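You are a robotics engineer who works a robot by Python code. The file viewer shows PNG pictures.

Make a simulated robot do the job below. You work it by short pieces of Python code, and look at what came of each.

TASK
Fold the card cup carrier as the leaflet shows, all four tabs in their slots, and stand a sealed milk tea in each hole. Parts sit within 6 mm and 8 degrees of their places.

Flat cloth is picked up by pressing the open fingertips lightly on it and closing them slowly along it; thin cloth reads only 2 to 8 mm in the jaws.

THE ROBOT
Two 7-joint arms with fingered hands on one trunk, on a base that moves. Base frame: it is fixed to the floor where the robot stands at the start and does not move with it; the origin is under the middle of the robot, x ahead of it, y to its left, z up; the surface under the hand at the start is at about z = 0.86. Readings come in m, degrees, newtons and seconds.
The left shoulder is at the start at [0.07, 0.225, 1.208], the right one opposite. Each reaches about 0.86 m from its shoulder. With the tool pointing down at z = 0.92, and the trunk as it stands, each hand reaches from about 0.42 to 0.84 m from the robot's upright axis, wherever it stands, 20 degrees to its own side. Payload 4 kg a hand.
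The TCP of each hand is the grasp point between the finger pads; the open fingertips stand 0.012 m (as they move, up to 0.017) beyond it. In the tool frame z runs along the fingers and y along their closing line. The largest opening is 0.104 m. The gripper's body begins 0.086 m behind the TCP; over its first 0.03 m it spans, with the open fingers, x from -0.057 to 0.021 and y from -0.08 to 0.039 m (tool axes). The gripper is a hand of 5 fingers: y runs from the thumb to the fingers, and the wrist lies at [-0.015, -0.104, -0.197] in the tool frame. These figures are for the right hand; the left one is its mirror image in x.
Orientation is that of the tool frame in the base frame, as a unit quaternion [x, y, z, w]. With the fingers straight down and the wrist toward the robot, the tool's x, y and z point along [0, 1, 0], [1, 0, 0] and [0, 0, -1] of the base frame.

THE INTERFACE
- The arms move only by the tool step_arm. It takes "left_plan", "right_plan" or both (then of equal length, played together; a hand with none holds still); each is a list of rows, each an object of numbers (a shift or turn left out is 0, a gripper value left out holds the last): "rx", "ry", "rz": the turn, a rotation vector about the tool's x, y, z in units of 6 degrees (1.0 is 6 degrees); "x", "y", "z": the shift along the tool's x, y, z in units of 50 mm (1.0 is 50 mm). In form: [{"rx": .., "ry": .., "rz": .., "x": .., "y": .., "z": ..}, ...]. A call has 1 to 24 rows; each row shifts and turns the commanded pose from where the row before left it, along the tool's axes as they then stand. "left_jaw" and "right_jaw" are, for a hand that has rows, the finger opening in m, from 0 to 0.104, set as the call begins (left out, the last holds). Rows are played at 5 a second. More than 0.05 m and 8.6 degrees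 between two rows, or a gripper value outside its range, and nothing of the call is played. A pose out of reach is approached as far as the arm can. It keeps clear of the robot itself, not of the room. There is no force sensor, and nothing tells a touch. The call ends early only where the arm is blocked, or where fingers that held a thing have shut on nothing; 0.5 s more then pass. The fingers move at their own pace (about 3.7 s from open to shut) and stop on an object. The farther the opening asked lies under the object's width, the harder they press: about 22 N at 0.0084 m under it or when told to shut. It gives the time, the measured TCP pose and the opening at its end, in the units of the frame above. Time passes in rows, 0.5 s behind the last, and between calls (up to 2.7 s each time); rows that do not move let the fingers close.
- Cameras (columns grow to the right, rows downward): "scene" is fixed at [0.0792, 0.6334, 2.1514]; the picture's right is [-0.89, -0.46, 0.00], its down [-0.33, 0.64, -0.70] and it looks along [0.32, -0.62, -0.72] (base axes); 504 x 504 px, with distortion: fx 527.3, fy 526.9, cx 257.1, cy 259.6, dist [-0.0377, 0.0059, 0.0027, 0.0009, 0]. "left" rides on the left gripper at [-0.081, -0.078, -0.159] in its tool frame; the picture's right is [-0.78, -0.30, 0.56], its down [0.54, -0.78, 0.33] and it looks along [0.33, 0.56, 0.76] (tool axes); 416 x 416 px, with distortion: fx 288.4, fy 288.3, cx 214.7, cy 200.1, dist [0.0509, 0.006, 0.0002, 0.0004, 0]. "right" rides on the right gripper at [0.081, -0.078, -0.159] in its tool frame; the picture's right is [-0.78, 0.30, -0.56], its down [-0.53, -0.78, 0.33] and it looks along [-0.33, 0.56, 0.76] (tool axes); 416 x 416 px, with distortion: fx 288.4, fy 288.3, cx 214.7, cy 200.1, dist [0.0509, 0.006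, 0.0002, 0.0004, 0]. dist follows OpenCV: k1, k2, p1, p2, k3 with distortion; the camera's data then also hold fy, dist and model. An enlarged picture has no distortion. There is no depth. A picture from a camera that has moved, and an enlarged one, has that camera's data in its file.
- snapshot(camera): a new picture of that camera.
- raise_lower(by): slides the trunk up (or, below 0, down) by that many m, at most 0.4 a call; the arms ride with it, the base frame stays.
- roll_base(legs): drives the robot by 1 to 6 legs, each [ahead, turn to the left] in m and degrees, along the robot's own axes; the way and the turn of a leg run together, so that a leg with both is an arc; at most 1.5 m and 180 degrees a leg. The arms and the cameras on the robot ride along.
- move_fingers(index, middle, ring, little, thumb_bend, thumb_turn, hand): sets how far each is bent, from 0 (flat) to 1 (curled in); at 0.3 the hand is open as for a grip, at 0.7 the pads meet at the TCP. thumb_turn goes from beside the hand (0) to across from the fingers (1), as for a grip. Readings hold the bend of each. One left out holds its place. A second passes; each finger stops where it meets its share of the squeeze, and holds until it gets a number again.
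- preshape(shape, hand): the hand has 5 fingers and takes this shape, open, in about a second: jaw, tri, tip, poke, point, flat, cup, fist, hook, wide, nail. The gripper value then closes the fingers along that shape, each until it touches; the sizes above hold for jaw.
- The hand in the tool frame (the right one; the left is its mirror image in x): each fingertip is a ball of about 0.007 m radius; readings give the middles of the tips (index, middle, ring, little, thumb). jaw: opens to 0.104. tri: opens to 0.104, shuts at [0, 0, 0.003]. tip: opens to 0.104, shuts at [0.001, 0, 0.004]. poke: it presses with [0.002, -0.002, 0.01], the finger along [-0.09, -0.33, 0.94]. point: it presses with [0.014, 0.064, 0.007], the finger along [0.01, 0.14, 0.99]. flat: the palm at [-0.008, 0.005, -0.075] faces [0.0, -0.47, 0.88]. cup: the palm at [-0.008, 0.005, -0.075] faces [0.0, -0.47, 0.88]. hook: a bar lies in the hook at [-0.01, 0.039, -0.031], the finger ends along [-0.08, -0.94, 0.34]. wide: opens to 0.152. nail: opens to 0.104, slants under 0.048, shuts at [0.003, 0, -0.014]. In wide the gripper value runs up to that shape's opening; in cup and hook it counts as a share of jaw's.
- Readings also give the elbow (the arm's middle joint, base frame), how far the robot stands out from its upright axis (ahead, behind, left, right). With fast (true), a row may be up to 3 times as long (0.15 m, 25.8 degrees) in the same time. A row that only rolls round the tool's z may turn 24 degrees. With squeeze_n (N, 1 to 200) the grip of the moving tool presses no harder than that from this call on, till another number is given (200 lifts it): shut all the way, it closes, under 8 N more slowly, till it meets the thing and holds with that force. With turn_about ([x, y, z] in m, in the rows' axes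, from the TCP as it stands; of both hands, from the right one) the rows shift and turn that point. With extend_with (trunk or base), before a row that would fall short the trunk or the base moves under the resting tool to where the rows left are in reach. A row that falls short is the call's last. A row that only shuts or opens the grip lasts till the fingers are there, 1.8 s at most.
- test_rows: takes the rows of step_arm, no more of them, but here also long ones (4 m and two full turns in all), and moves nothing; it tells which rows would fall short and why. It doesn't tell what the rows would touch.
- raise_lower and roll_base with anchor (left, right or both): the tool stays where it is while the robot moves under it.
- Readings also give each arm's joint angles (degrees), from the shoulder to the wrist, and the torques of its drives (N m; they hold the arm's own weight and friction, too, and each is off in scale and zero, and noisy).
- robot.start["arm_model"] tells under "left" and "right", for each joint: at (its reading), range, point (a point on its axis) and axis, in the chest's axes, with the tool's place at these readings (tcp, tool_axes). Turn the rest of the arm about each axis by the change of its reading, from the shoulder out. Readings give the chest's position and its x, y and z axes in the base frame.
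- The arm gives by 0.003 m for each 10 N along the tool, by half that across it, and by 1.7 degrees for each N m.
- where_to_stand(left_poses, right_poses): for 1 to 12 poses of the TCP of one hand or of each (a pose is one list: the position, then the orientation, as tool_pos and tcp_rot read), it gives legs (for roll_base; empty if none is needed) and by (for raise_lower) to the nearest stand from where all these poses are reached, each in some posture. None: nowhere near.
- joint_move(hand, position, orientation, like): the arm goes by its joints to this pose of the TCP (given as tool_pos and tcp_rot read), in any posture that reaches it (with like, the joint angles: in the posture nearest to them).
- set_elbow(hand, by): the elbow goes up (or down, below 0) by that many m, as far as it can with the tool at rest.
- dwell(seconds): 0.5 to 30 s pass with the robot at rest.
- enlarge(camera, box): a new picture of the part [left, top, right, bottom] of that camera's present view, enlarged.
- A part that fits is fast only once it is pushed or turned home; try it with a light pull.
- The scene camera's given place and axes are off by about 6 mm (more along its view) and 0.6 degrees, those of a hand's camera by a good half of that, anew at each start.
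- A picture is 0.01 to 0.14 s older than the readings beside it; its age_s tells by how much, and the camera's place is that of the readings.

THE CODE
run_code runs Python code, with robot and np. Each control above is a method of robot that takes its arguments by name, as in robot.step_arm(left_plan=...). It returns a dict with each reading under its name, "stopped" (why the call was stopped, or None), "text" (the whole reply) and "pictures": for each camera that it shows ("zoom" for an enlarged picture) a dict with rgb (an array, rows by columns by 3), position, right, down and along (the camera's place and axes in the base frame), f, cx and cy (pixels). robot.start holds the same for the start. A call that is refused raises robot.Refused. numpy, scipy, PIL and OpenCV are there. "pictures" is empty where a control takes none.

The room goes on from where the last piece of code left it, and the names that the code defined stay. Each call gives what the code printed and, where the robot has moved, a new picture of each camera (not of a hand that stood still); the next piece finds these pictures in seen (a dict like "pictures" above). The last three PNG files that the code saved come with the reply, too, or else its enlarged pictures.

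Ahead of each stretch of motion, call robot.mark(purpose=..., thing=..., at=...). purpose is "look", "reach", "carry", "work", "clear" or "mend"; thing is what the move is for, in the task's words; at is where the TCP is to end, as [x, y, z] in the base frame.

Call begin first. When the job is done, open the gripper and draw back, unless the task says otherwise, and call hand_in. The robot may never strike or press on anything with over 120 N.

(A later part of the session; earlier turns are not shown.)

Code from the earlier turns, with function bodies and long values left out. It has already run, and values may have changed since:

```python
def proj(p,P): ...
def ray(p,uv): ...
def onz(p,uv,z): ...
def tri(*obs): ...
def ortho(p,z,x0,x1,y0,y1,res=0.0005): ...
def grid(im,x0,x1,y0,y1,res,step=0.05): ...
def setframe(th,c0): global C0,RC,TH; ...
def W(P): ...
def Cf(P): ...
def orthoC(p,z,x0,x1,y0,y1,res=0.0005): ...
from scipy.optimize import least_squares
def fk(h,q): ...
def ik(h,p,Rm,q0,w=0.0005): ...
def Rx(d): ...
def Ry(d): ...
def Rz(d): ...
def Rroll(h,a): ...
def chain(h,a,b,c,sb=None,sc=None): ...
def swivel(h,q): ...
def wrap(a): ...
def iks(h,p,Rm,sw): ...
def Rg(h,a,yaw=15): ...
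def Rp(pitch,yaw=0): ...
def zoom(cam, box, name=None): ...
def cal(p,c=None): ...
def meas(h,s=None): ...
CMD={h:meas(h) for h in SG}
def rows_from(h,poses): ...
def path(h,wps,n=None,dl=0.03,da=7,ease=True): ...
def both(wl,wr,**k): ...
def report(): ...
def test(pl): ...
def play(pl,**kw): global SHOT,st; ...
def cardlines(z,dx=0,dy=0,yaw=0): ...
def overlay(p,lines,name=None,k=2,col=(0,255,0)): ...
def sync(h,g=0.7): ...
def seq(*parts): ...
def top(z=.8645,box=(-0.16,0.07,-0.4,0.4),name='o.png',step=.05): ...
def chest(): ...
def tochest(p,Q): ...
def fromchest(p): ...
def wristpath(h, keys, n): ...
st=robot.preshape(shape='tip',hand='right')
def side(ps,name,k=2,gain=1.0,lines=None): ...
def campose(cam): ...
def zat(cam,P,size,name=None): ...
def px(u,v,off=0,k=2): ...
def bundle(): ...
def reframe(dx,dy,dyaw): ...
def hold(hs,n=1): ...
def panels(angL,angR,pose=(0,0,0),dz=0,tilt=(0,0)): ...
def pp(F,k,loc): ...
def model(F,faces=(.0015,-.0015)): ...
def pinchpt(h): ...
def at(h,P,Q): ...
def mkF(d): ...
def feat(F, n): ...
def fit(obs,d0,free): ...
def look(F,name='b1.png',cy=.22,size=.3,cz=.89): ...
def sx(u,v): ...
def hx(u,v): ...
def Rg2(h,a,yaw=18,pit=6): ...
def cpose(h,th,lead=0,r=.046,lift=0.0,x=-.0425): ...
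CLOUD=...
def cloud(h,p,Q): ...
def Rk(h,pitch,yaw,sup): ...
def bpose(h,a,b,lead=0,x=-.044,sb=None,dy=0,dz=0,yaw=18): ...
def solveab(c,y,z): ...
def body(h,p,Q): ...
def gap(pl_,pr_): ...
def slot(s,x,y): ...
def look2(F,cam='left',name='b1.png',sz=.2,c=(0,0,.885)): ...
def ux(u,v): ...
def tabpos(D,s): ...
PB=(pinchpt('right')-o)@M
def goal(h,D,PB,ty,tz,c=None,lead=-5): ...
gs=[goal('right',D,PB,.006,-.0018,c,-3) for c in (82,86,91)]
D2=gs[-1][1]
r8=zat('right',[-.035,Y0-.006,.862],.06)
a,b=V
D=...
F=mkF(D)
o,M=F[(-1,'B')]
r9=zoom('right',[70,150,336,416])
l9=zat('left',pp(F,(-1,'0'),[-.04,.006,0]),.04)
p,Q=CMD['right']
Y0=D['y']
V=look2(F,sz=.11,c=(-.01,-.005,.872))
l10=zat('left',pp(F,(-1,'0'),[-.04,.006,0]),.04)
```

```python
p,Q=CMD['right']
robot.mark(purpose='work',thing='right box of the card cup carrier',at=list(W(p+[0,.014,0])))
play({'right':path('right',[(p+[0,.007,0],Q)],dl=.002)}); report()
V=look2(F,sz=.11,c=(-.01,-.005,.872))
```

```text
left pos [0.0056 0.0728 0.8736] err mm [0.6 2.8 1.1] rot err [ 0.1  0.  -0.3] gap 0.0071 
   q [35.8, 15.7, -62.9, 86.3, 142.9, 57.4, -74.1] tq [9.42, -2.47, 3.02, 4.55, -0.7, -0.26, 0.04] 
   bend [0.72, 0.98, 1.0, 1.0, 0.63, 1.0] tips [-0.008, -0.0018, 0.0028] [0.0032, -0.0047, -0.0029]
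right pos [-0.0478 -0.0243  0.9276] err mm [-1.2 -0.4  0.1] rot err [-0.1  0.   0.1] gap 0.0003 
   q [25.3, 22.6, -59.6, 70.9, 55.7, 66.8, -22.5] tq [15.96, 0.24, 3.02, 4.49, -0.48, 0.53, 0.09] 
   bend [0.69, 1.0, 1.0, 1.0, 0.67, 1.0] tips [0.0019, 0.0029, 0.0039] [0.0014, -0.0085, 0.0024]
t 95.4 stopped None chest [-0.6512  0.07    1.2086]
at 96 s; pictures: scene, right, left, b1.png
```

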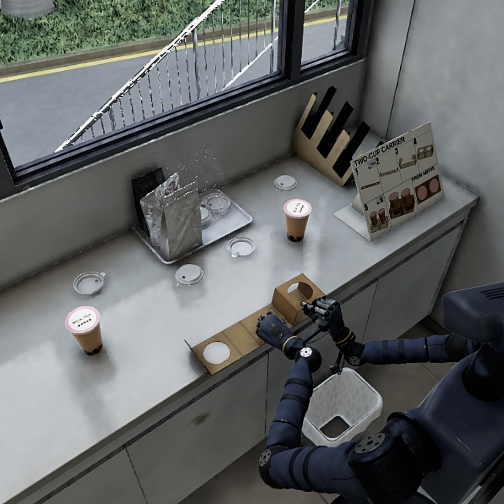

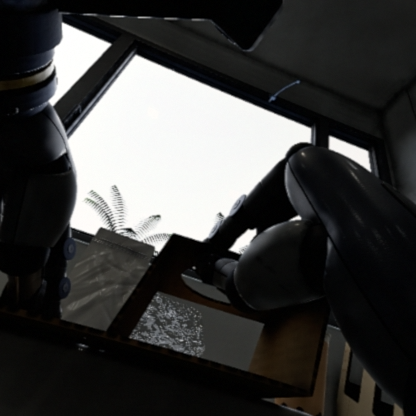

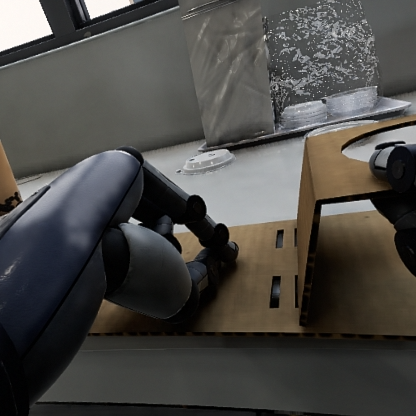

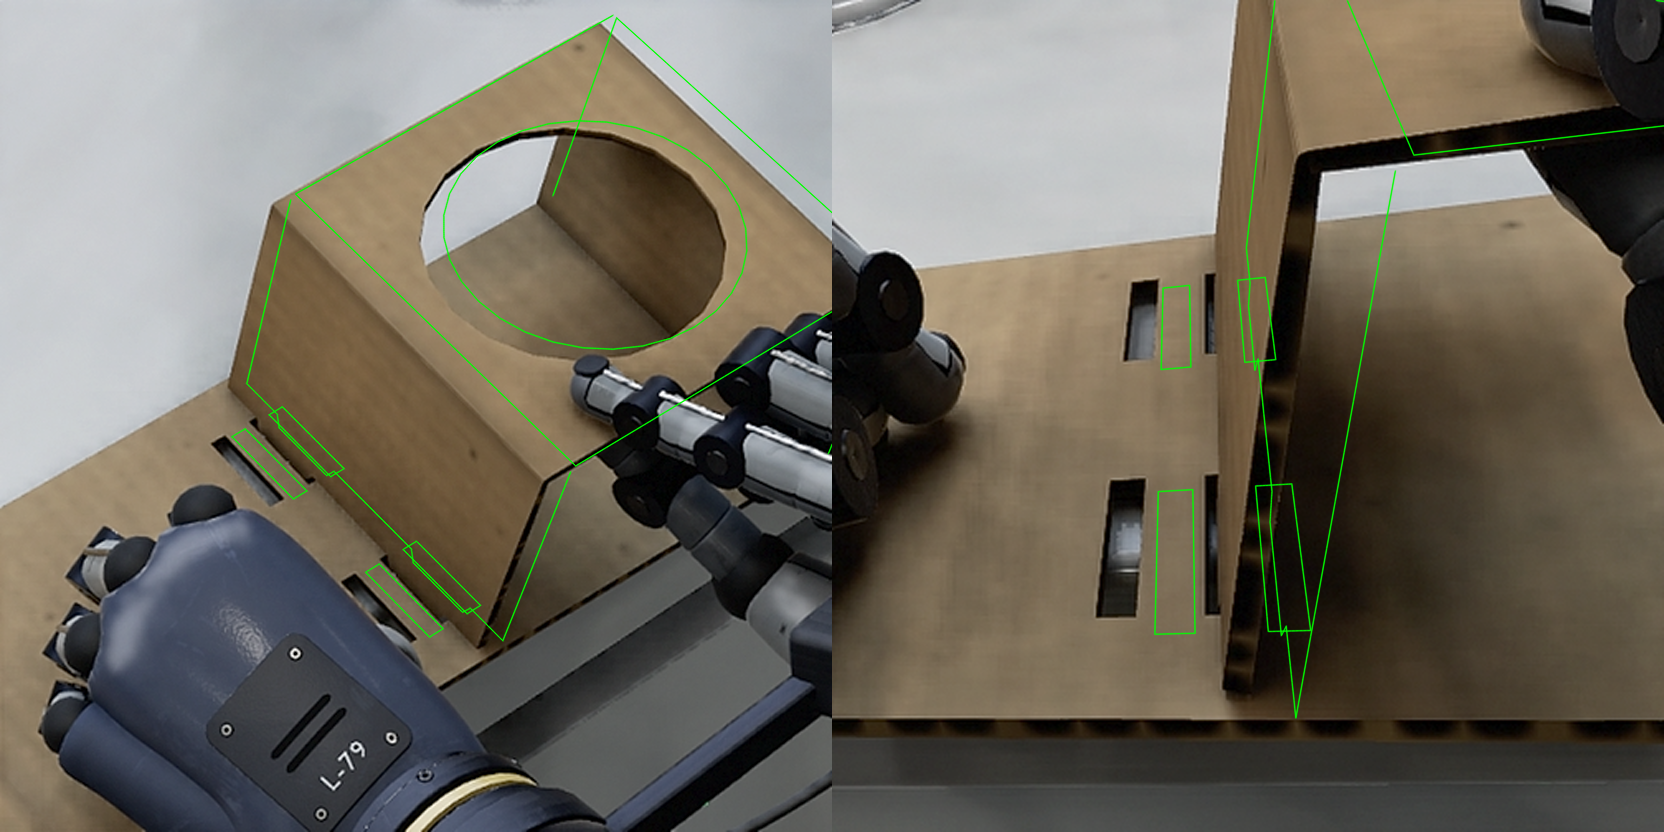

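```python
def jac(h,q):
    q=np.array(q,float); P0=fk(h,q)[0]
    J=np.array([(fk(h,q+np.eye(7)[i]*.01)[0]-P0)/np.radians(.01) for i in range(7)])
    return J@chest()[1]@RC
def force(h,q,t,t0,w=(.4,.4,.3,.3,.08,.08,.05)):
    w=1/np.array(w); return -np.linalg.lstsq(jac(h,q)*w[:,None],(np.array(t)-t0)*w,rcond=None)[0]
q=st['left_joint angles']; t0=np.array([10.44,-0.85,4.04,5.28,-1.18,-0.11,0.0])
for t in ([9.03,-1.02,2.97,4.36,-0.56,-0.03,-0.04],[9.4,-1.37,2.99,4.11,-0.69,-0.13,-0.02],[9.0,-0.85,2.44,4.34,-0.14,-0.13,-0.07],[9.56,-1.25,3.16,4.47,-0.71,-0.08,0.0],[9.77,-2.6,2.91,4.55,-0.63,-0.25,0.01],[8.72,-0.99,2.37,3.87,-0.09,-0.17,-0.04],st['left_joint torques']): print('on left',force('left',q,t,t0).round(1))
q=st['right_joint angles']; t0=np.array([15.37,1.17,3.11,3.84,-0.38,0.58,0.02])
for t in ([13.42,1.02,2.51,3.86,-0.36,-0.04,0.01],[13.93,0.33,2.2,3.82,-0.4,-0.28,0.02],[15.67,1.74,3.82,4.75,-0.31,1.28,0.05],st['right_joint torques']): print('on right',force('right',q,t,t0).round(1))
a,b=V
D=fit([(a,slot(1,.041,.0085),ux(211,445)),(a,'RCFo',ux(229,387)),(a,'RCNo',ux(476,644)),(a,'RBFo',ux(273,205)),(a,'RBNo',ux(543,481)),(a,'RAFo',ux(599,24)),(a,'R0Fi',ux(536,204)),
 (b,slot(1,.041,.0085),ux(1131,282)),(b,slot(1,-.041,.0085),ux(1096,617)),(b,'RCFo',ux(1216,243)),(b,'RCNo',ux(1222,690)),(b,'RBNo',ux(1298,154))],D,['aR','bR','cR','x','y','yaw','dz'])
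print(tabpos(D,-1))
```

```text
on left [-0.   0.6  3.2]
on left [-1.5  1.2  3.2]
on left [-0.5  1.5  4.9]
on left [-0.6  0.8  2.6]
on left [-1.2  2.   2.9]
on left [-1.8  2.   5.7]
on left [-0.9  1.9  2.6]
on right [-0.1 -1.1  2.5]
on right [-1.5 -2.4  2.5]
on right [ 1.9  2.  -1.9]
on right [-0.8 -1.3 -0.9]
{'aL': 0.0, 'bL': 0.0, 'cL': 74.4, 'aR': 74.7, 'bR': 104.2, 'cR': 77.9, 'x': 0.0045, 'y': 0.0242, 'yaw': -3.0, 'dz': 0.0009, 'tx': 0.0, 'ty': 0.0}
res [-0.3 -3.  -1.3 -0.5  0.   1.7 -1.2 -3.5  0.8 -3.2  2.8 -1.8 -2.6 -0.6  0.5  1.  -0.1  1.7 -0.4 -0.1  0.1  3.8 -1.4 -0.7]
[ 0.      0.0066 -0.0018]
at 96 s; pictures: none, as the robot has not moved
```

```python
QH=Rk('left',50,-27,28); ph=np.array([-.010,.064,.866])
print(gap((ph,QH),(CMD['right'][0]+[0,.015,0],CMD['right'][1])),(cloud('left',ph+[0,0,.004],QH)[:,2]-CLOUD[:,3]-.863).min(),iks('left',*tochest(ph,QH),48)[0].round(0))
robot.mark(purpose='mend',thing='floor panel of the card cup carrier',at=list(W(ph)))
p,Q=CMD['right']
play(both([(CMD['left'][0]+[0,0,.012],CMD['left'][1]),(ph+[0,0,.026],QH)],[(p+[0,-.001,-.001],Q)],dl=.007,da=3))
st=robot.preshape(shape='poke',hand='left'); sync('left',.6); report()
TL0=np.array(st['left_joint torques'])
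play({'left':path('left',[(ph+[0,0,.007],QH),(ph,QH)],dl=.005)}); report()
print(force('left',st['left_joint angles'],st['left_joint torques'],TL0))
Y0=D['y']; F=mkF(D); V=look2(F,sz=.13,c=(-.01,-.005,.88))
```

```text
(np.float64(0.055), (np.int64(7), np.int64(15))) 0.014236742664070823 [ 35.  18. -61.  90. 152.  50. -89.]
left pos [-0.0068  0.0659  0.8931] err mm [1.3 0.8 0.4] rot err [ 0.  -0.   0.1] gap 0.0003 
   q [40.4, 21.0, -65.5, 93.5, 156.9, 54.7, -88.0] tq [11.11, -0.08, 4.45, 4.81, -1.17, -0.2, -0.01] 
   bend [0.7, 0.91, 0.91, 0.91, 1.0, 0.94] tips [-0.0027, 0.0031, 0.0042] [-0.0108, 0.0003, -0.0392]
right pos [-0.0459 -0.0234  0.9267] err mm [0.7 1.5 0.2] rot err [-0.  -0.   0.3] gap 0.0003 
   q [25.9, 22.8, -60.9, 70.5, 56.7, 67.5, -22.7] tq [15.42, 1.26, 3.44, 4.3, -0.28, 0.78, 0.03] 
   bend [0.69, 1.0, 1.0, 1.0, 0.68, 1.0] tips [0.0019, 0.0029, 0.0039] [0.0014, -0.0085, 0.0024]
t 99.3 stopped None chest [-0.6507  0.0701  1.2089]
left pos [-0.0091  0.0636  0.8688] err mm [ 0.9 -0.4  2.8] rot err [-0.  -0.4  0.1] gap 0.0003 
   q [39.2, 20.3, -67.1, 90.3, 152.9, 52.7, -83.9] tq [8.9, -0.04, 2.84, 2.78, 0.0, 0.03, -0.09] 
   bend [0.71, 0.93, 0.95, 0.96, 1.0, 1.0] tips [-0.0028, 0.0013, 0.0026] [-0.007, -0.0027, -0.0409]
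right pos [-0.0462 -0.0235  0.9263] err mm [ 0.4  1.4 -0.2] rot err [-0.2  0.   0.3] gap 0.0003 
   q [26.0, 22.8, -60.9, 70.4, 56.7, 67.5, -22.7] tq [16.84, 0.5, 3.83, 4.84, -0.53, 1.34, 0.14] 
   bend [0.7, 1.0, 1.0, 1.0, 0.68, 1.0] tips [0.0019, 0.0029, 0.0039] [0.0006, -0.0102, 0.003]
t 101.2 stopped None chest [-0.6514  0.0701  1.2089]
[-2.5727  1.7319  7.1466]
at 101 s; pictures: scene, left, b1.png
```

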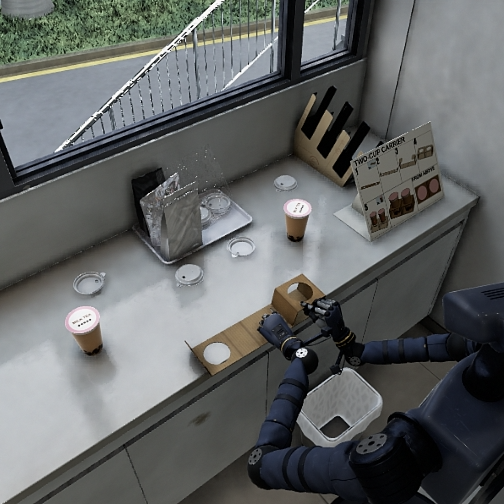

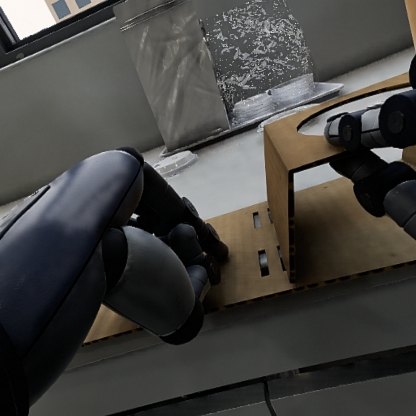

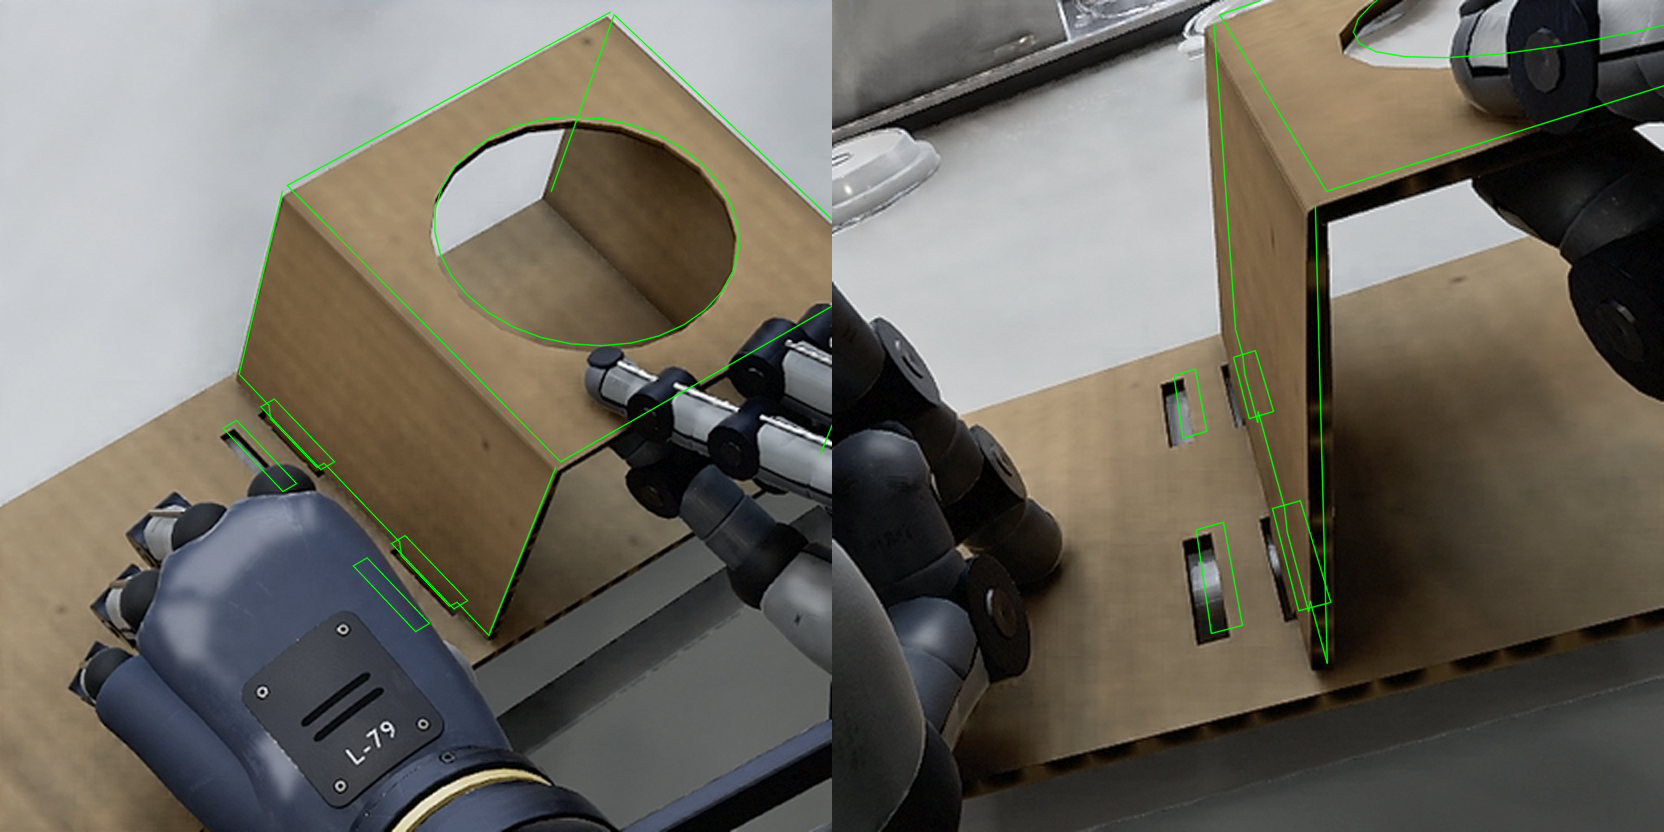

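```python
TR0=np.array([15.4,0.8,3.2,4.0,-0.4,0.6,0.02])
def forces():
    print('F on left',force('left',st['left_joint angles'],st['left_joint torques'],TL0).round(1),'F on right',force('right',st['right_joint angles'],st['right_joint torques'],TR0).round(1))
p,Q=CMD['right']
robot.mark(purpose='work',thing='right box of the card cup carrier',at=list(W(p+[0,.016,0])))
pl=both([(ph+[0,0,-.002],QH)],[(p+[0,.008,0],Q)],dl=.002); pl['left']=[pl['left'][-1]]*len(pl['left'])
play(pl); report(); forces()
D.update(x=.0035,y=.0262,dz=0); F=mkF(D); V=look2(F,sz=.13,c=(-.01,-.005,.88))
```

```text
left pos [-0.0091  0.0637  0.869 ] err mm [ 0.9 -0.3  5. ] rot err [-0.1 -0.6  0. ] gap 0.0003 
   q [39.1, 20.4, -67.0, 90.3, 152.5, 52.6, -83.7] tq [7.12, -0.51, 1.52, 2.93, 0.76, -0.16, -0.09] 
   bend [0.7, 0.93, 0.95, 0.96, 1.0, 1.0] tips [-0.0018, 0.0017, 0.0038] [-0.007, -0.0027, -0.0409]
right pos [-0.0489 -0.0194  0.927 ] err mm [-2.3 -2.5  0.5] rot err [-0. -0.  0.] gap 0.0003 
   q [25.9, 22.2, -60.9, 70.2, 56.5, 67.5, -23.1] tq [16.81, -1.27, 2.69, 6.12, -0.95, 0.4, 0.19] 
   bend [0.7, 1.0, 1.0, 1.0, 0.68, 1.0] tips [0.0019, 0.0029, 0.0039] [-0.0003, -0.0106, 0.0027]
t 102.7 stopped None chest [-0.652   0.0687  1.2082]
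F on left [-0.4  2.9  9.7] F on right [-1.2 -4.1 -2.4]
at 103 s; pictures: scene, right, b1.png
```

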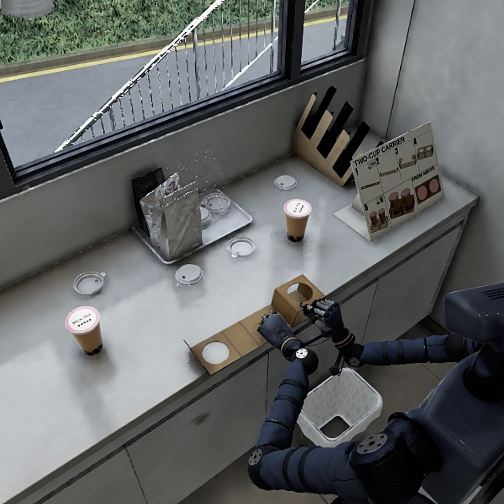

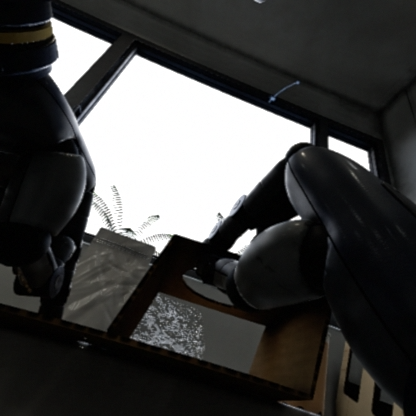

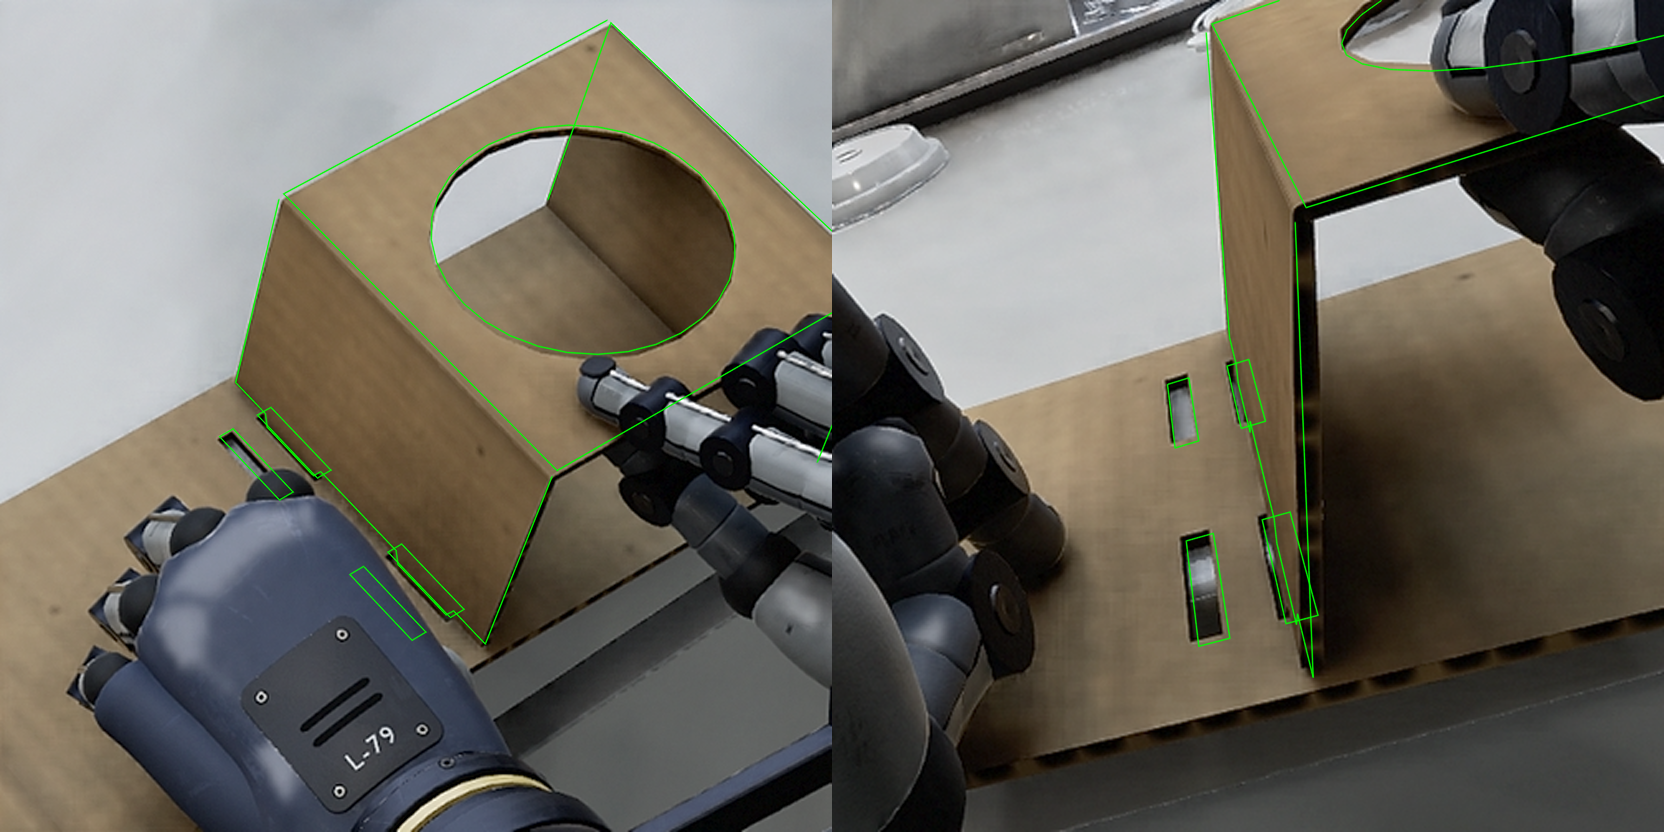

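```python
PN=p+[0,.001,-.001]   # neutral pose of the right hand
robot.mark(purpose='mend',thing='right tabs of the card cup carrier',at=list(W(PN+[0,-.002,.007])))
pl=seq(lambda:both([(ph+[0,0,-.0045],QH)],[(PN,Q)],dl=.003),lambda:both([(ph+[0,0,-.0045],QH)],[(PN+[0,-.002,.007],Q)],dl=.002))
play(pl,right_jaw=0.0,squeeze_n=16); report(); forces()
V=look2(F,sz=.13,c=(-.01,-.005,.88))
```

```text
left pos [-0.0087  0.0627  0.8688] err mm [ 1.3 -1.3  7.3] rot err [-0.3 -0.8  0.1] gap 0.0003 
   q [39.0, 20.2, -67.0, 90.0, 152.1, 52.3, -83.4] tq [5.02, -0.23, -0.05, 2.17, 1.77, -0.07, -0.17] 
   bend [0.71, 0.93, 0.95, 0.96, 1.0, 1.0] tips [-0.0022, -0.001, 0.0016] [-0.007, -0.0027, -0.0409]
right pos [-0.0465 -0.0245  0.9337] err mm [0.1 1.4 1.2] rot err [-0.  -0.1  0.2] gap 0.0003 
   q [25.7, 23.4, -60.2, 71.9, 56.7, 66.7, -23.0] tq [15.55, 1.78, 3.68, 3.72, -0.07, 0.5, -0.11] 
   bend [0.7, 1.0, 1.0, 1.0, 0.68, 1.0] tips [0.0019, 0.0045, 0.0038] [0.0023, -0.0087, 0.0024]
t 105.5 stopped None chest [-0.6516  0.071   1.2087]
F on left [ 0.8  3.5 14.3] F on right [-1.6  1.   0.5]
at 106 s; pictures: scene, right, b1.png
```

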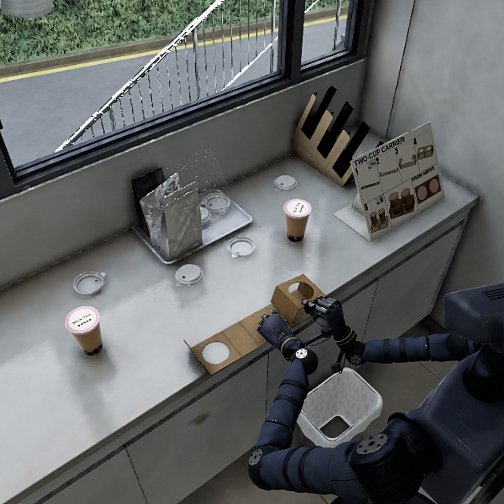

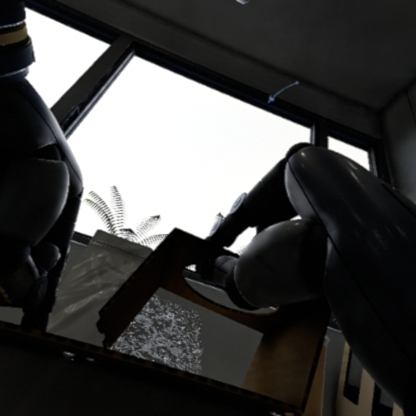

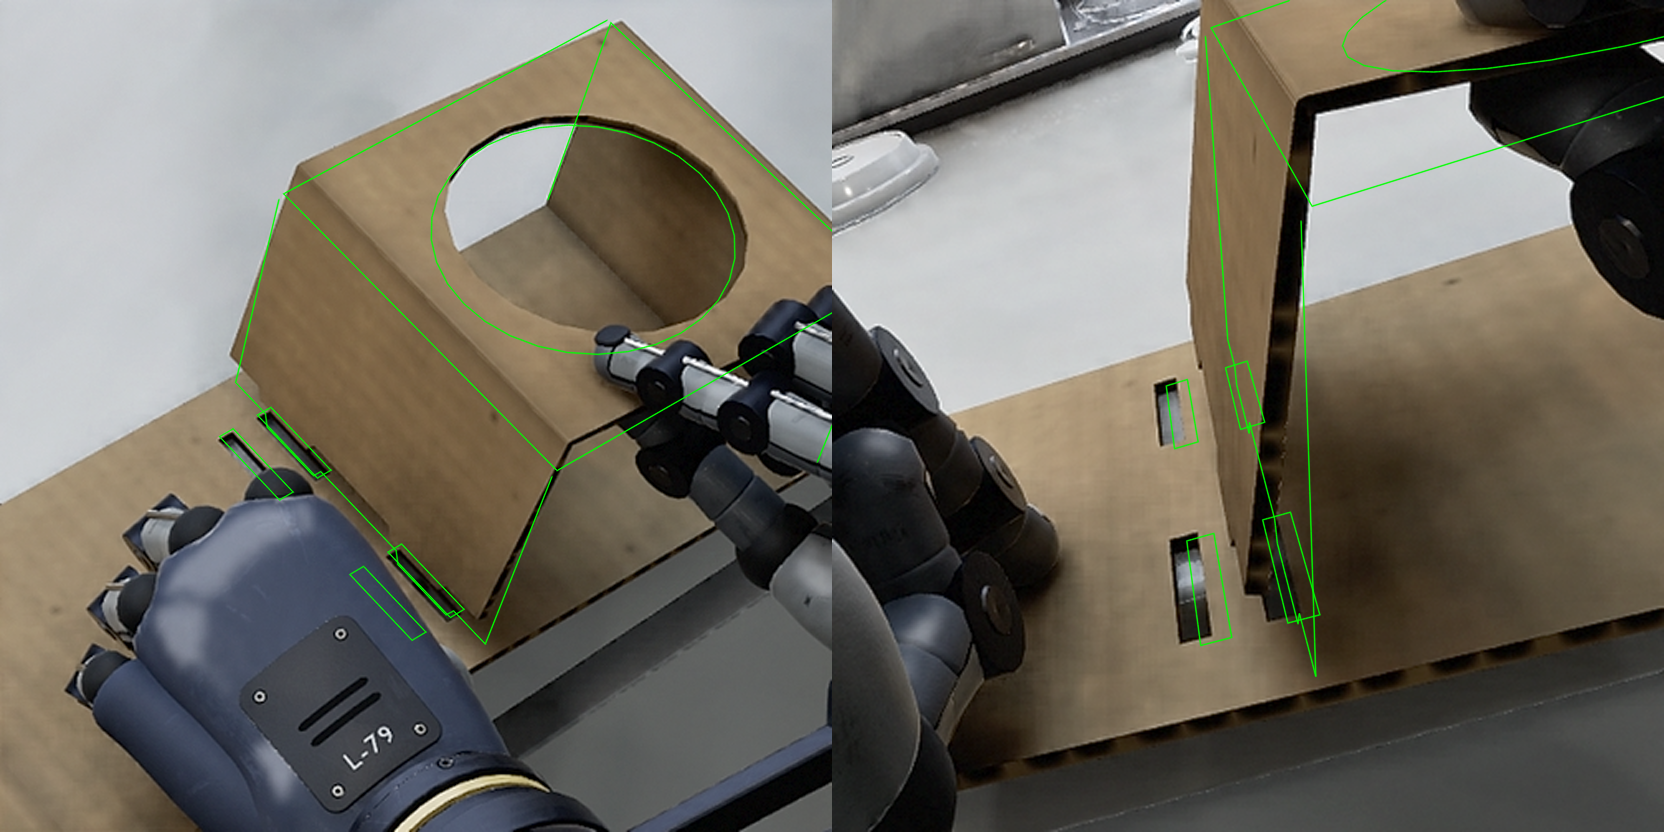

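```python
a,b=V
D=fit([(a,slot(1,.041,.0085),ux(220,438)),(a,slot(-1,-.041,.0085),ux(460,613)),(a,'RCFo',ux(230,355)),(a,'RCNo',ux(475,617)),(a,'RBFo',ux(299,162)),(a,'RBNo',ux(569,442)),(a,'RAFo',ux(621,20)),(a,'R0Fi',ux(546,205)),
 (b,slot(1,.041,.0085),ux(1154,383)),(b,slot(1,-.041,.0085),ux(1180,644)),(b,'RCFo',ux(1187,281)),(b,'RCNo',ux(1245,593)),(b,'RBNo',ux(1297,100))],D,['aR','bR','cR','x','y','yaw','dz'])
F=mkF(D); o,M=F[(-1,'B')]; PB=(pinchpt('right')-o)@M; print(PB,tabpos(D,-1))
g,D2=goal('right',D,PB,.0063,.003,lead=-3); print(g[0]-CMD['right'][0])
robot.mark(purpose='work',thing='right tabs into their slots',at=list(W(goal('right',D,PB,.0063,-.0018,90)[0][0])))
play(both([(ph+[0,0,-.002],QH)],[(g[0],Q)],dl=.002)); report(); forces()
V=look2(mkF(D2),sz=.13,c=(-.01,-.005,.88))
def close(D,cam='left',s=-1,name='b2.png'):
    F=mkF(D); oc='right' if cam=='left' else 'left'
    ps=[zat(cam,pp(F,(s,'0'),[-.04,.004,.002]),.04),zat(oc,pp(F,(s,'0'),[-.04,.006,.004]),.04)]
    side(ps,name,gain=1.9); return ps
Z=close(D2)
```

```text
{'aL': 0.0, 'bL': 0.0, 'cL': 74.4, 'aR': 70.7, 'bR': 101.8, 'cR': 77.0, 'x': 0.0026, 'y': 0.0282, 'yaw': -3.7, 'dz': 0.0014, 'tx': 0.0, 'ty': 0.0}
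res [-1.8 -0.3 -0.4 -0.1 -1.3  0.4 -0.1  1.9 -1.4 -1.2 -0.7 -1.6  3.7 -1.1 -1.9 -1.4  1.6  0.4  0.6  0.9  1.   2.2 -0.   3.9 -0.7 -3.6]
[-0.0432  0.0807  0.0045] [0.     0.0036 0.0115]
[ 0.0001  0.0009 -0.0054]
left pos [-0.0105  0.063   0.8697] err mm [-0.5 -1.   5.7] rot err [-0.1 -0.6  0.2] gap 0.0003 
   q [39.1, 20.2, -67.0, 90.3, 152.4, 52.7, -83.7] tq [5.78, 0.01, 0.53, 2.8, 1.2, -0.12, -0.14] 
   bend [0.71, 0.93, 0.95, 0.96, 1.0, 1.0] tips [-0.0022, -0.001, 0.0016] [-0.007, -0.0027, -0.0409]
right pos [-0.0475 -0.0255  0.9284] err mm [-1.  -0.5  1.3] rot err [-0.  -0.1  0.2] gap 0.0003 
   q [25.7, 22.9, -60.4, 70.6, 56.3, 67.3, -22.4] tq [15.81, 1.0, 3.51, 3.74, -0.12, 0.47, 0.0] 
   bend [0.69, 1.0, 1.0, 1.0, 0.68, 1.0] tips [0.0019, 0.0045, 0.0038] [0.0012, -0.0083, 0.0016]
t 106.8 stopped None chest [-0.6514  0.0711  1.2087]
F on left [ 1.7  2.6 11.3] F on right [-1.8  0.3  0.2]
at 107 s; pictures: scene, right, b1.png, b2.png
```

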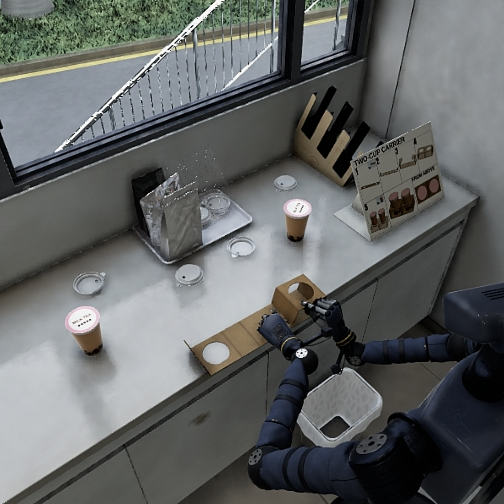

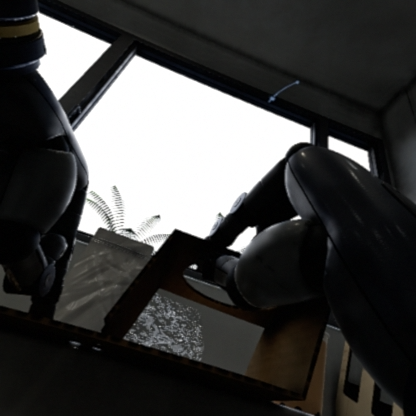

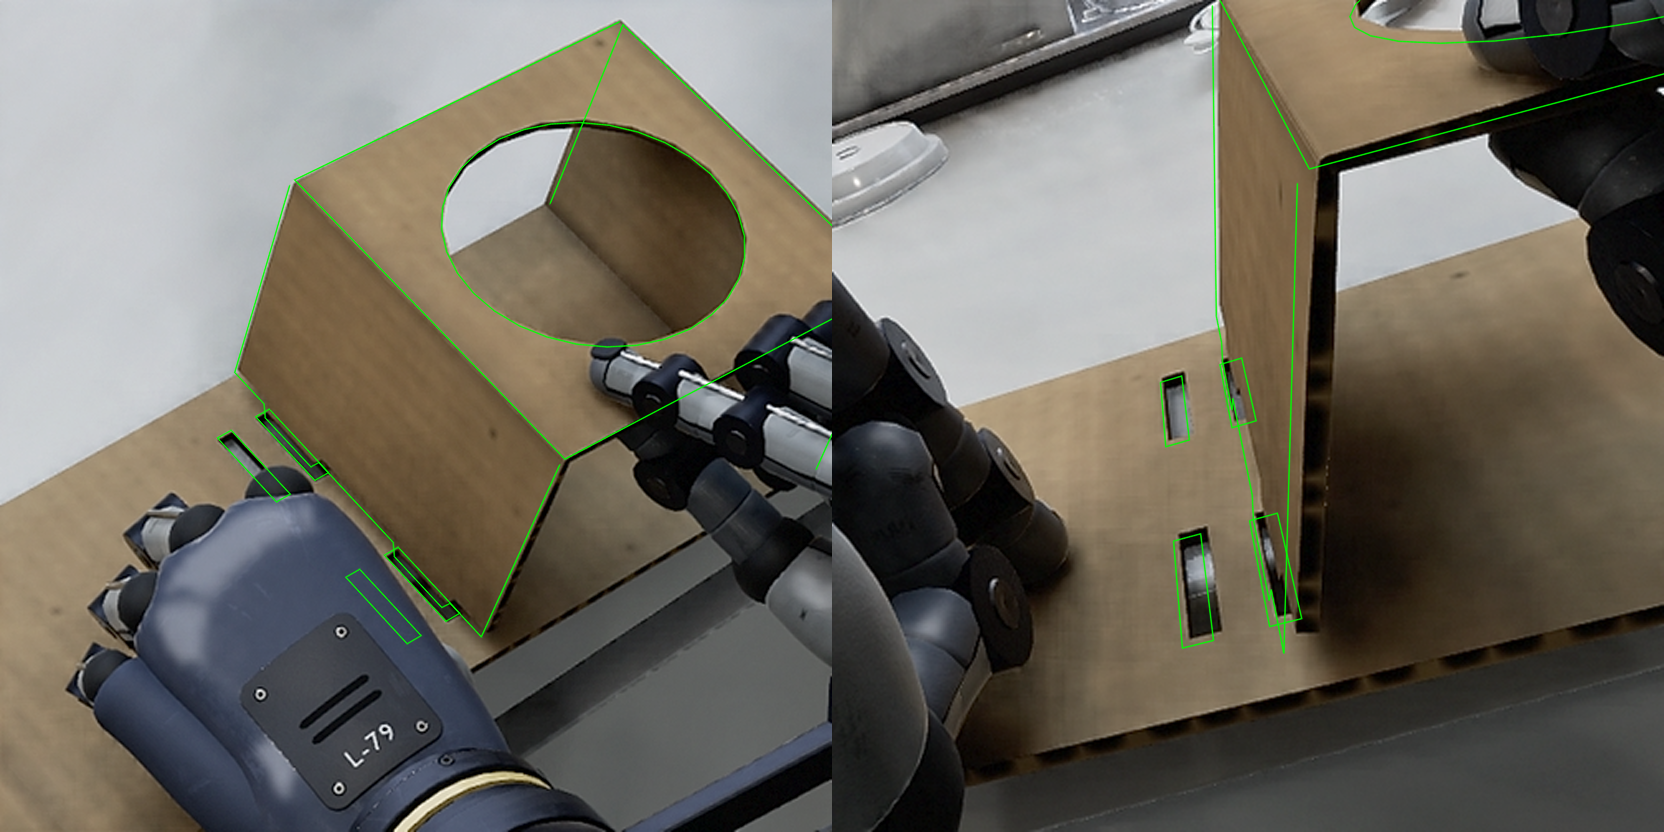

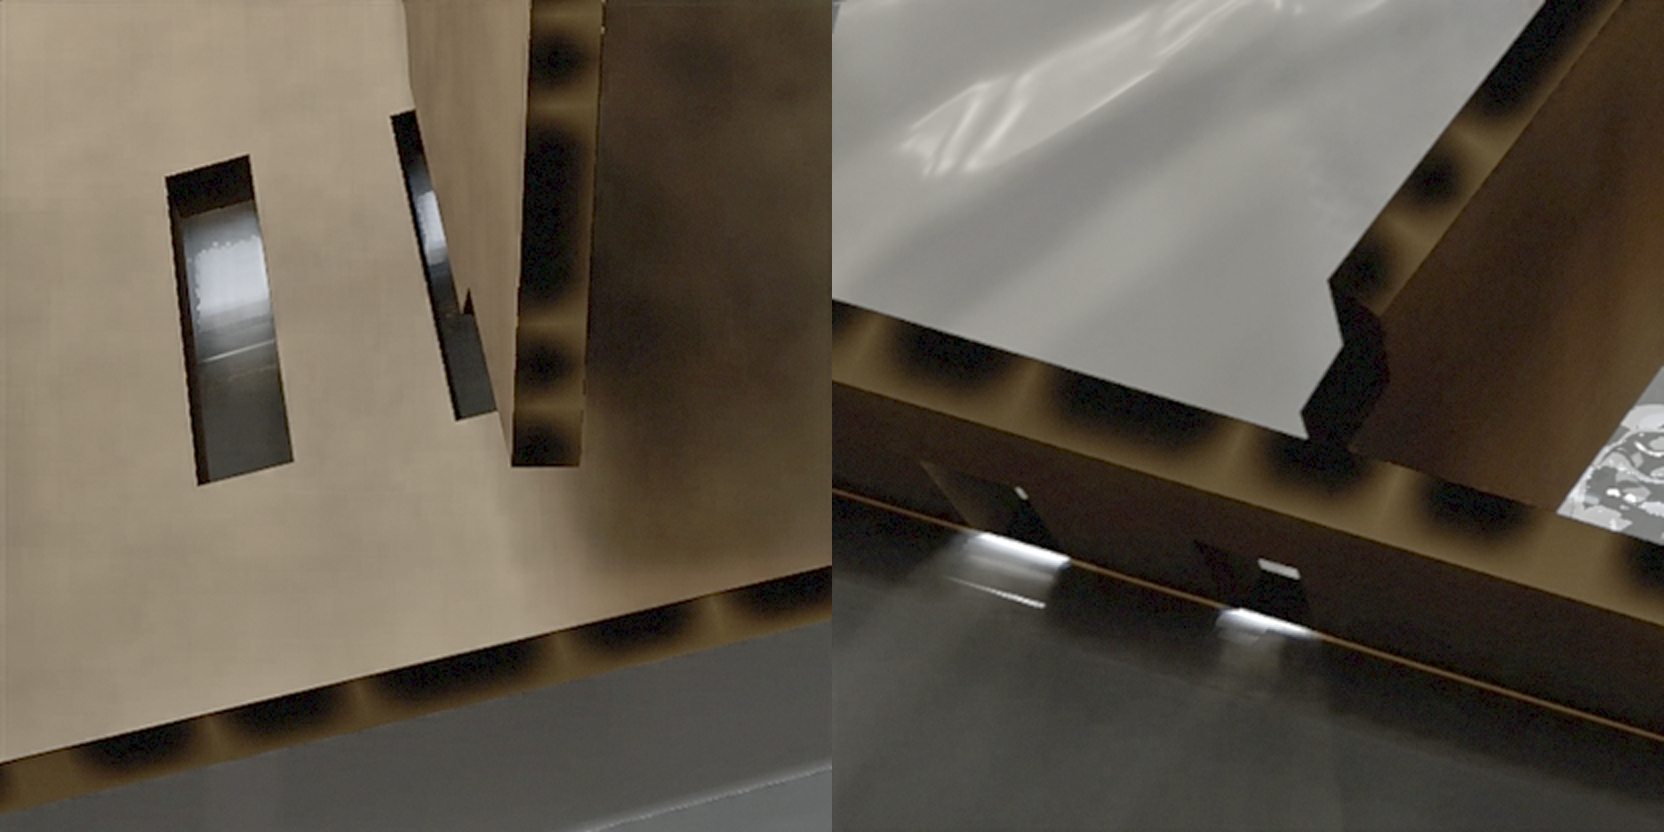

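```python
def rel(p,D,slots,corners,s=-1):
    def f(x):
        F=mkF(dict(D,x=x[0],y=x[1],yaw=x[2],dz=x[3]))
        return np.r_[np.concatenate([proj(cal(p),W(feat(F,n)))-uv for n,uv in slots]),x[3]/.001]
    r=least_squares(f,[D['x'],D['y'],D['yaw'],0],x_scale=[.001,.001,1,.001]); x=r.x
    d=dict(D,x=x[0],y=x[1],yaw=x[2],dz=x[3]); o,M=mkF(d)[(s,'0')]; q=cal(p); c=(Cf(q['position'])-o)@M; out=[]
    for uv in corners:
        v=(ray(q,uv)@RC)@M; out.append(c+v*(-.0529-c[0])/v[0])
    print('base',x.round(4),'res',np.abs(r.fun).max().round(1),'corners (y,z) mm',(np.array(out)[:,1:]*1000).round(2).tolist()); return np.array(out)
SL=[slot(1,-.015,.0085),slot(1,-.041,.0085),slot(1,-.041,.004),slot(-1,-.015,.004),slot(-1,-.041,.004)]
rel(l9,dict(D,y=.018,yaw=-2),list(zip(SL,[hx(*u) for u in [(96,67),(93,410),(196,407),(333,54),(370,404)]])),[hx(439,598),hx(512,607),hx(549,0)])
rel(Z[0],D,list(zip(SL,[hx(*u) for u in [(165,177),(198,486),(293,461),(389,117),(456,421)]])),[hx(511,466),hx(579,467),hx(530,0)]);
```

```text
base [ 0.0033  0.0183 -1.8275  0.0003] res 1.6 corners (y,z) mm [[6.03, 1.92], [8.92, 1.38], [13.65, 32.23]]
base [ 0.0042  0.0272 -3.0559  0.0012] res 1.3 corners (y,z) mm [[6.58, 7.85], [9.32, 6.91], [13.55, 30.21]]
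at 107 s; pictures: none, as the robot has not moved
```

```python
g,D2=goal('right',D,PB,.0055,-.00075,lead=-3); print(g[0]-CMD['right'][0])
play({'right':path('right',[(g[0],Q)],dl=.0015)}); report(); forces()
Z=close(D2)
```

```text
[ 0.0002  0.0031 -0.002 ]
left pos [-0.0103  0.0634  0.8695] err mm [-0.3 -0.6  5.5] rot err [-0.2 -0.6  0.1] gap 0.0003 
   q [39.0, 20.3, -67.0, 90.4, 152.5, 52.8, -83.7] tq [6.78, 0.74, 1.63, 2.91, 0.6, -0.06, -0.09] 
   bend [0.71, 0.93, 0.95, 0.96, 1.0, 1.0] tips [-0.0018, 0.0014, 0.0029] [-0.007, -0.0027, -0.0409]
right pos [-0.0459 -0.0211  0.9261] err mm [0.4 0.9 1. ] rot err [-0.  -0.3  0.1] gap 0.0003 
   q [25.9, 22.1, -60.5, 69.8, 56.0, 67.5, -22.4] tq [16.1, 0.67, 3.47, 3.77, -0.14, 0.42, -0.02] 
   bend [0.69, 1.0, 1.0, 1.0, 0.69, 1.0] tips [0.0019, 0.0045, 0.0038] [0.0009, -0.0068, 0.0014]
t 107.8 stopped None chest [-0.652   0.0711  1.2087]
F on left [0.7 1.6 9. ] F on right [-2.3 -0.2  0. ]
at 108 s; pictures: scene, right, b2.png
```

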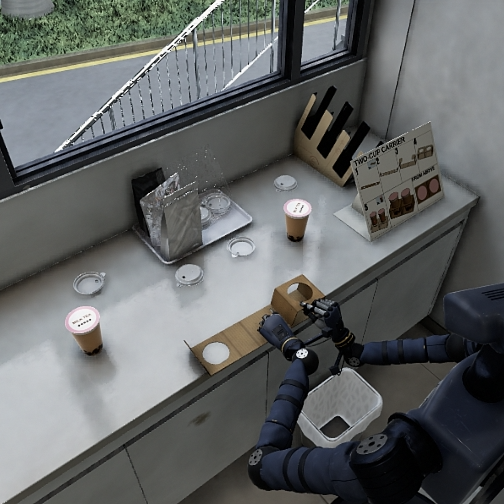

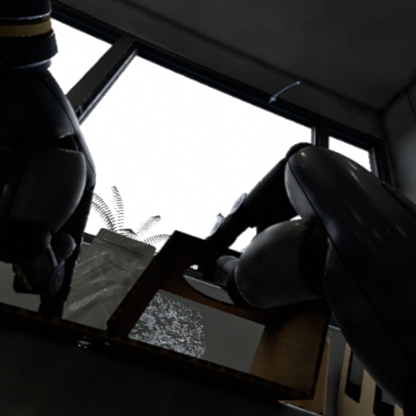

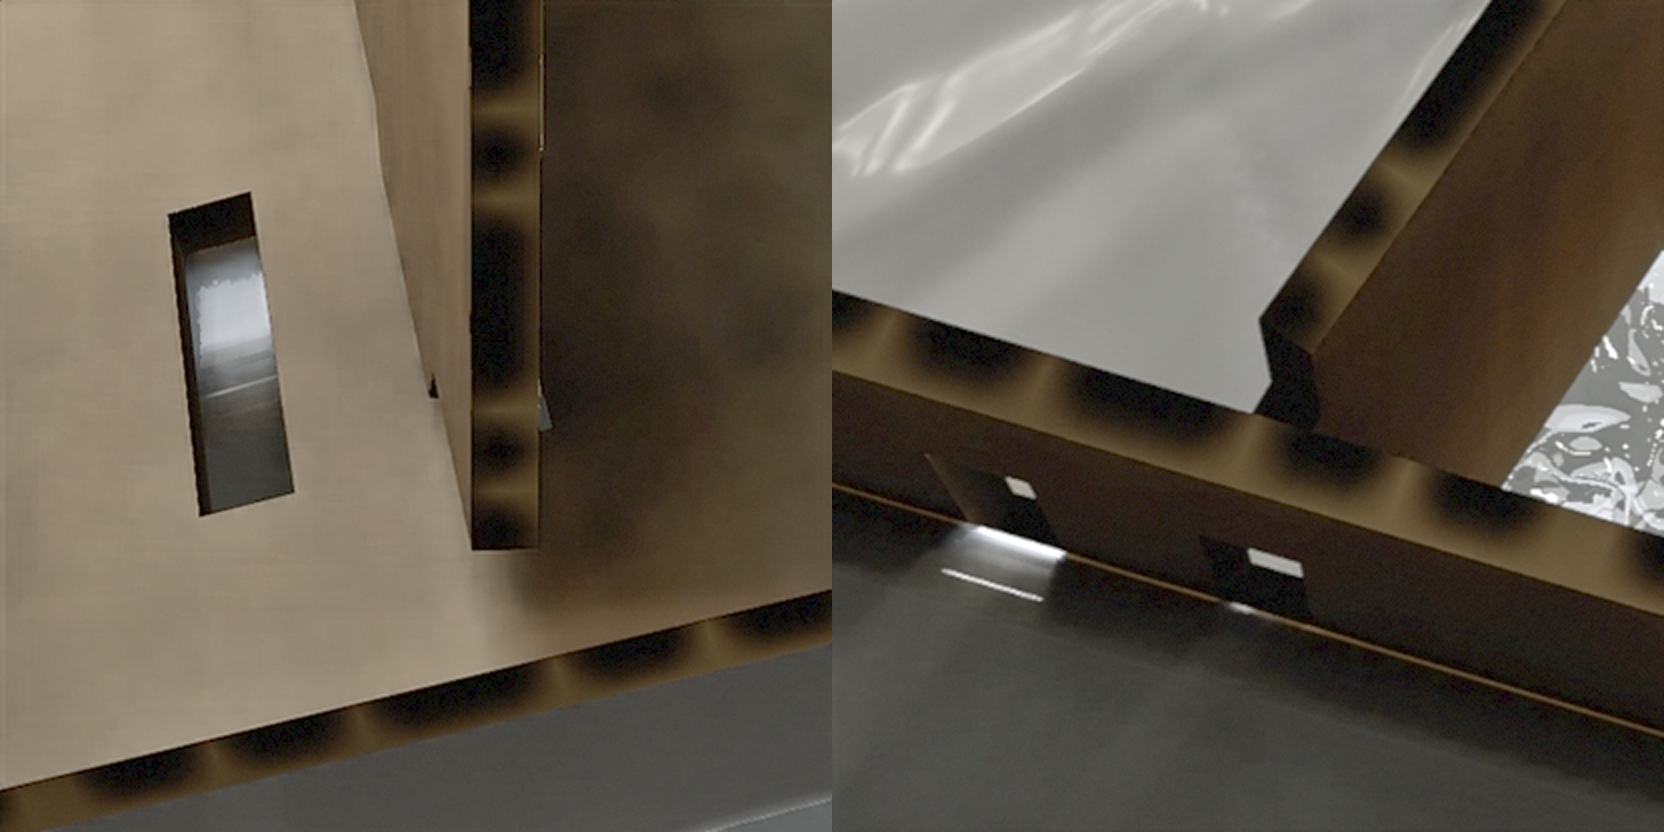

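```python
rel(Z[0],D,list(zip(SL[:3]+[slot(1,-.015,.004),slot(-1,-.041,.0085)],[hx(*u) for u in [(167,214),(199,517),(295,492),(251,192),(553,428)]])),[hx(472,549),hx(539,549),hx(470,0)]);
```

```text
base [ 0.0028  0.0275 -3.025   0.0004] res 2.0 corners (y,z) mm [[4.14, 5.6], [6.89, 4.72], [11.56, 32.25]]
at 108 s; pictures: none, as the robot has not moved
```

```python
g,D2=goal('right',D,PB,.0069,-.0023,lead=-3); print(g[0]-CMD['right'][0])
play({'right':path('right',[(g[0],Q)],dl=.001)}); report(); forces()
Z=close(D2)
```

```text
[-0.     -0.0007 -0.001 ]
left pos [-0.0103  0.0633  0.8693] err mm [-0.3 -0.7  5.3] rot err [-0.2 -0.6  0.1] gap 0.0003 
   q [39.0, 20.3, -67.1, 90.4, 152.4, 52.8, -83.7] tq [6.97, -0.07, 1.61, 2.33, 0.7, -0.08, -0.09] 
   bend [0.71, 0.93, 0.95, 0.96, 1.0, 1.0] tips [-0.0018, 0.0014, 0.0029] [-0.007, -0.0027, -0.0409]
right pos [-0.0472 -0.0214  0.925 ] err mm [-0.8  1.2  0.9] rot err [ 0.  -0.2  0.1] gap 0.0003 
   q [25.8, 22.1, -60.6, 69.5, 55.9, 67.7, -22.2] tq [14.78, 1.13, 3.38, 3.63, -0.13, 0.55, -0.05] 
   bend [0.69, 1.0, 1.0, 1.0, 0.69, 1.0] tips [0.0019, 0.0045, 0.0038] [-0.0005, -0.0073, 0.0021]
t 108.3 stopped None chest [-0.6515  0.0711  1.2087]
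F on left [-1.9  2.9 10.5] F on right [-0.3  1.   0.9]
at 108 s; pictures: scene, b2.png
```

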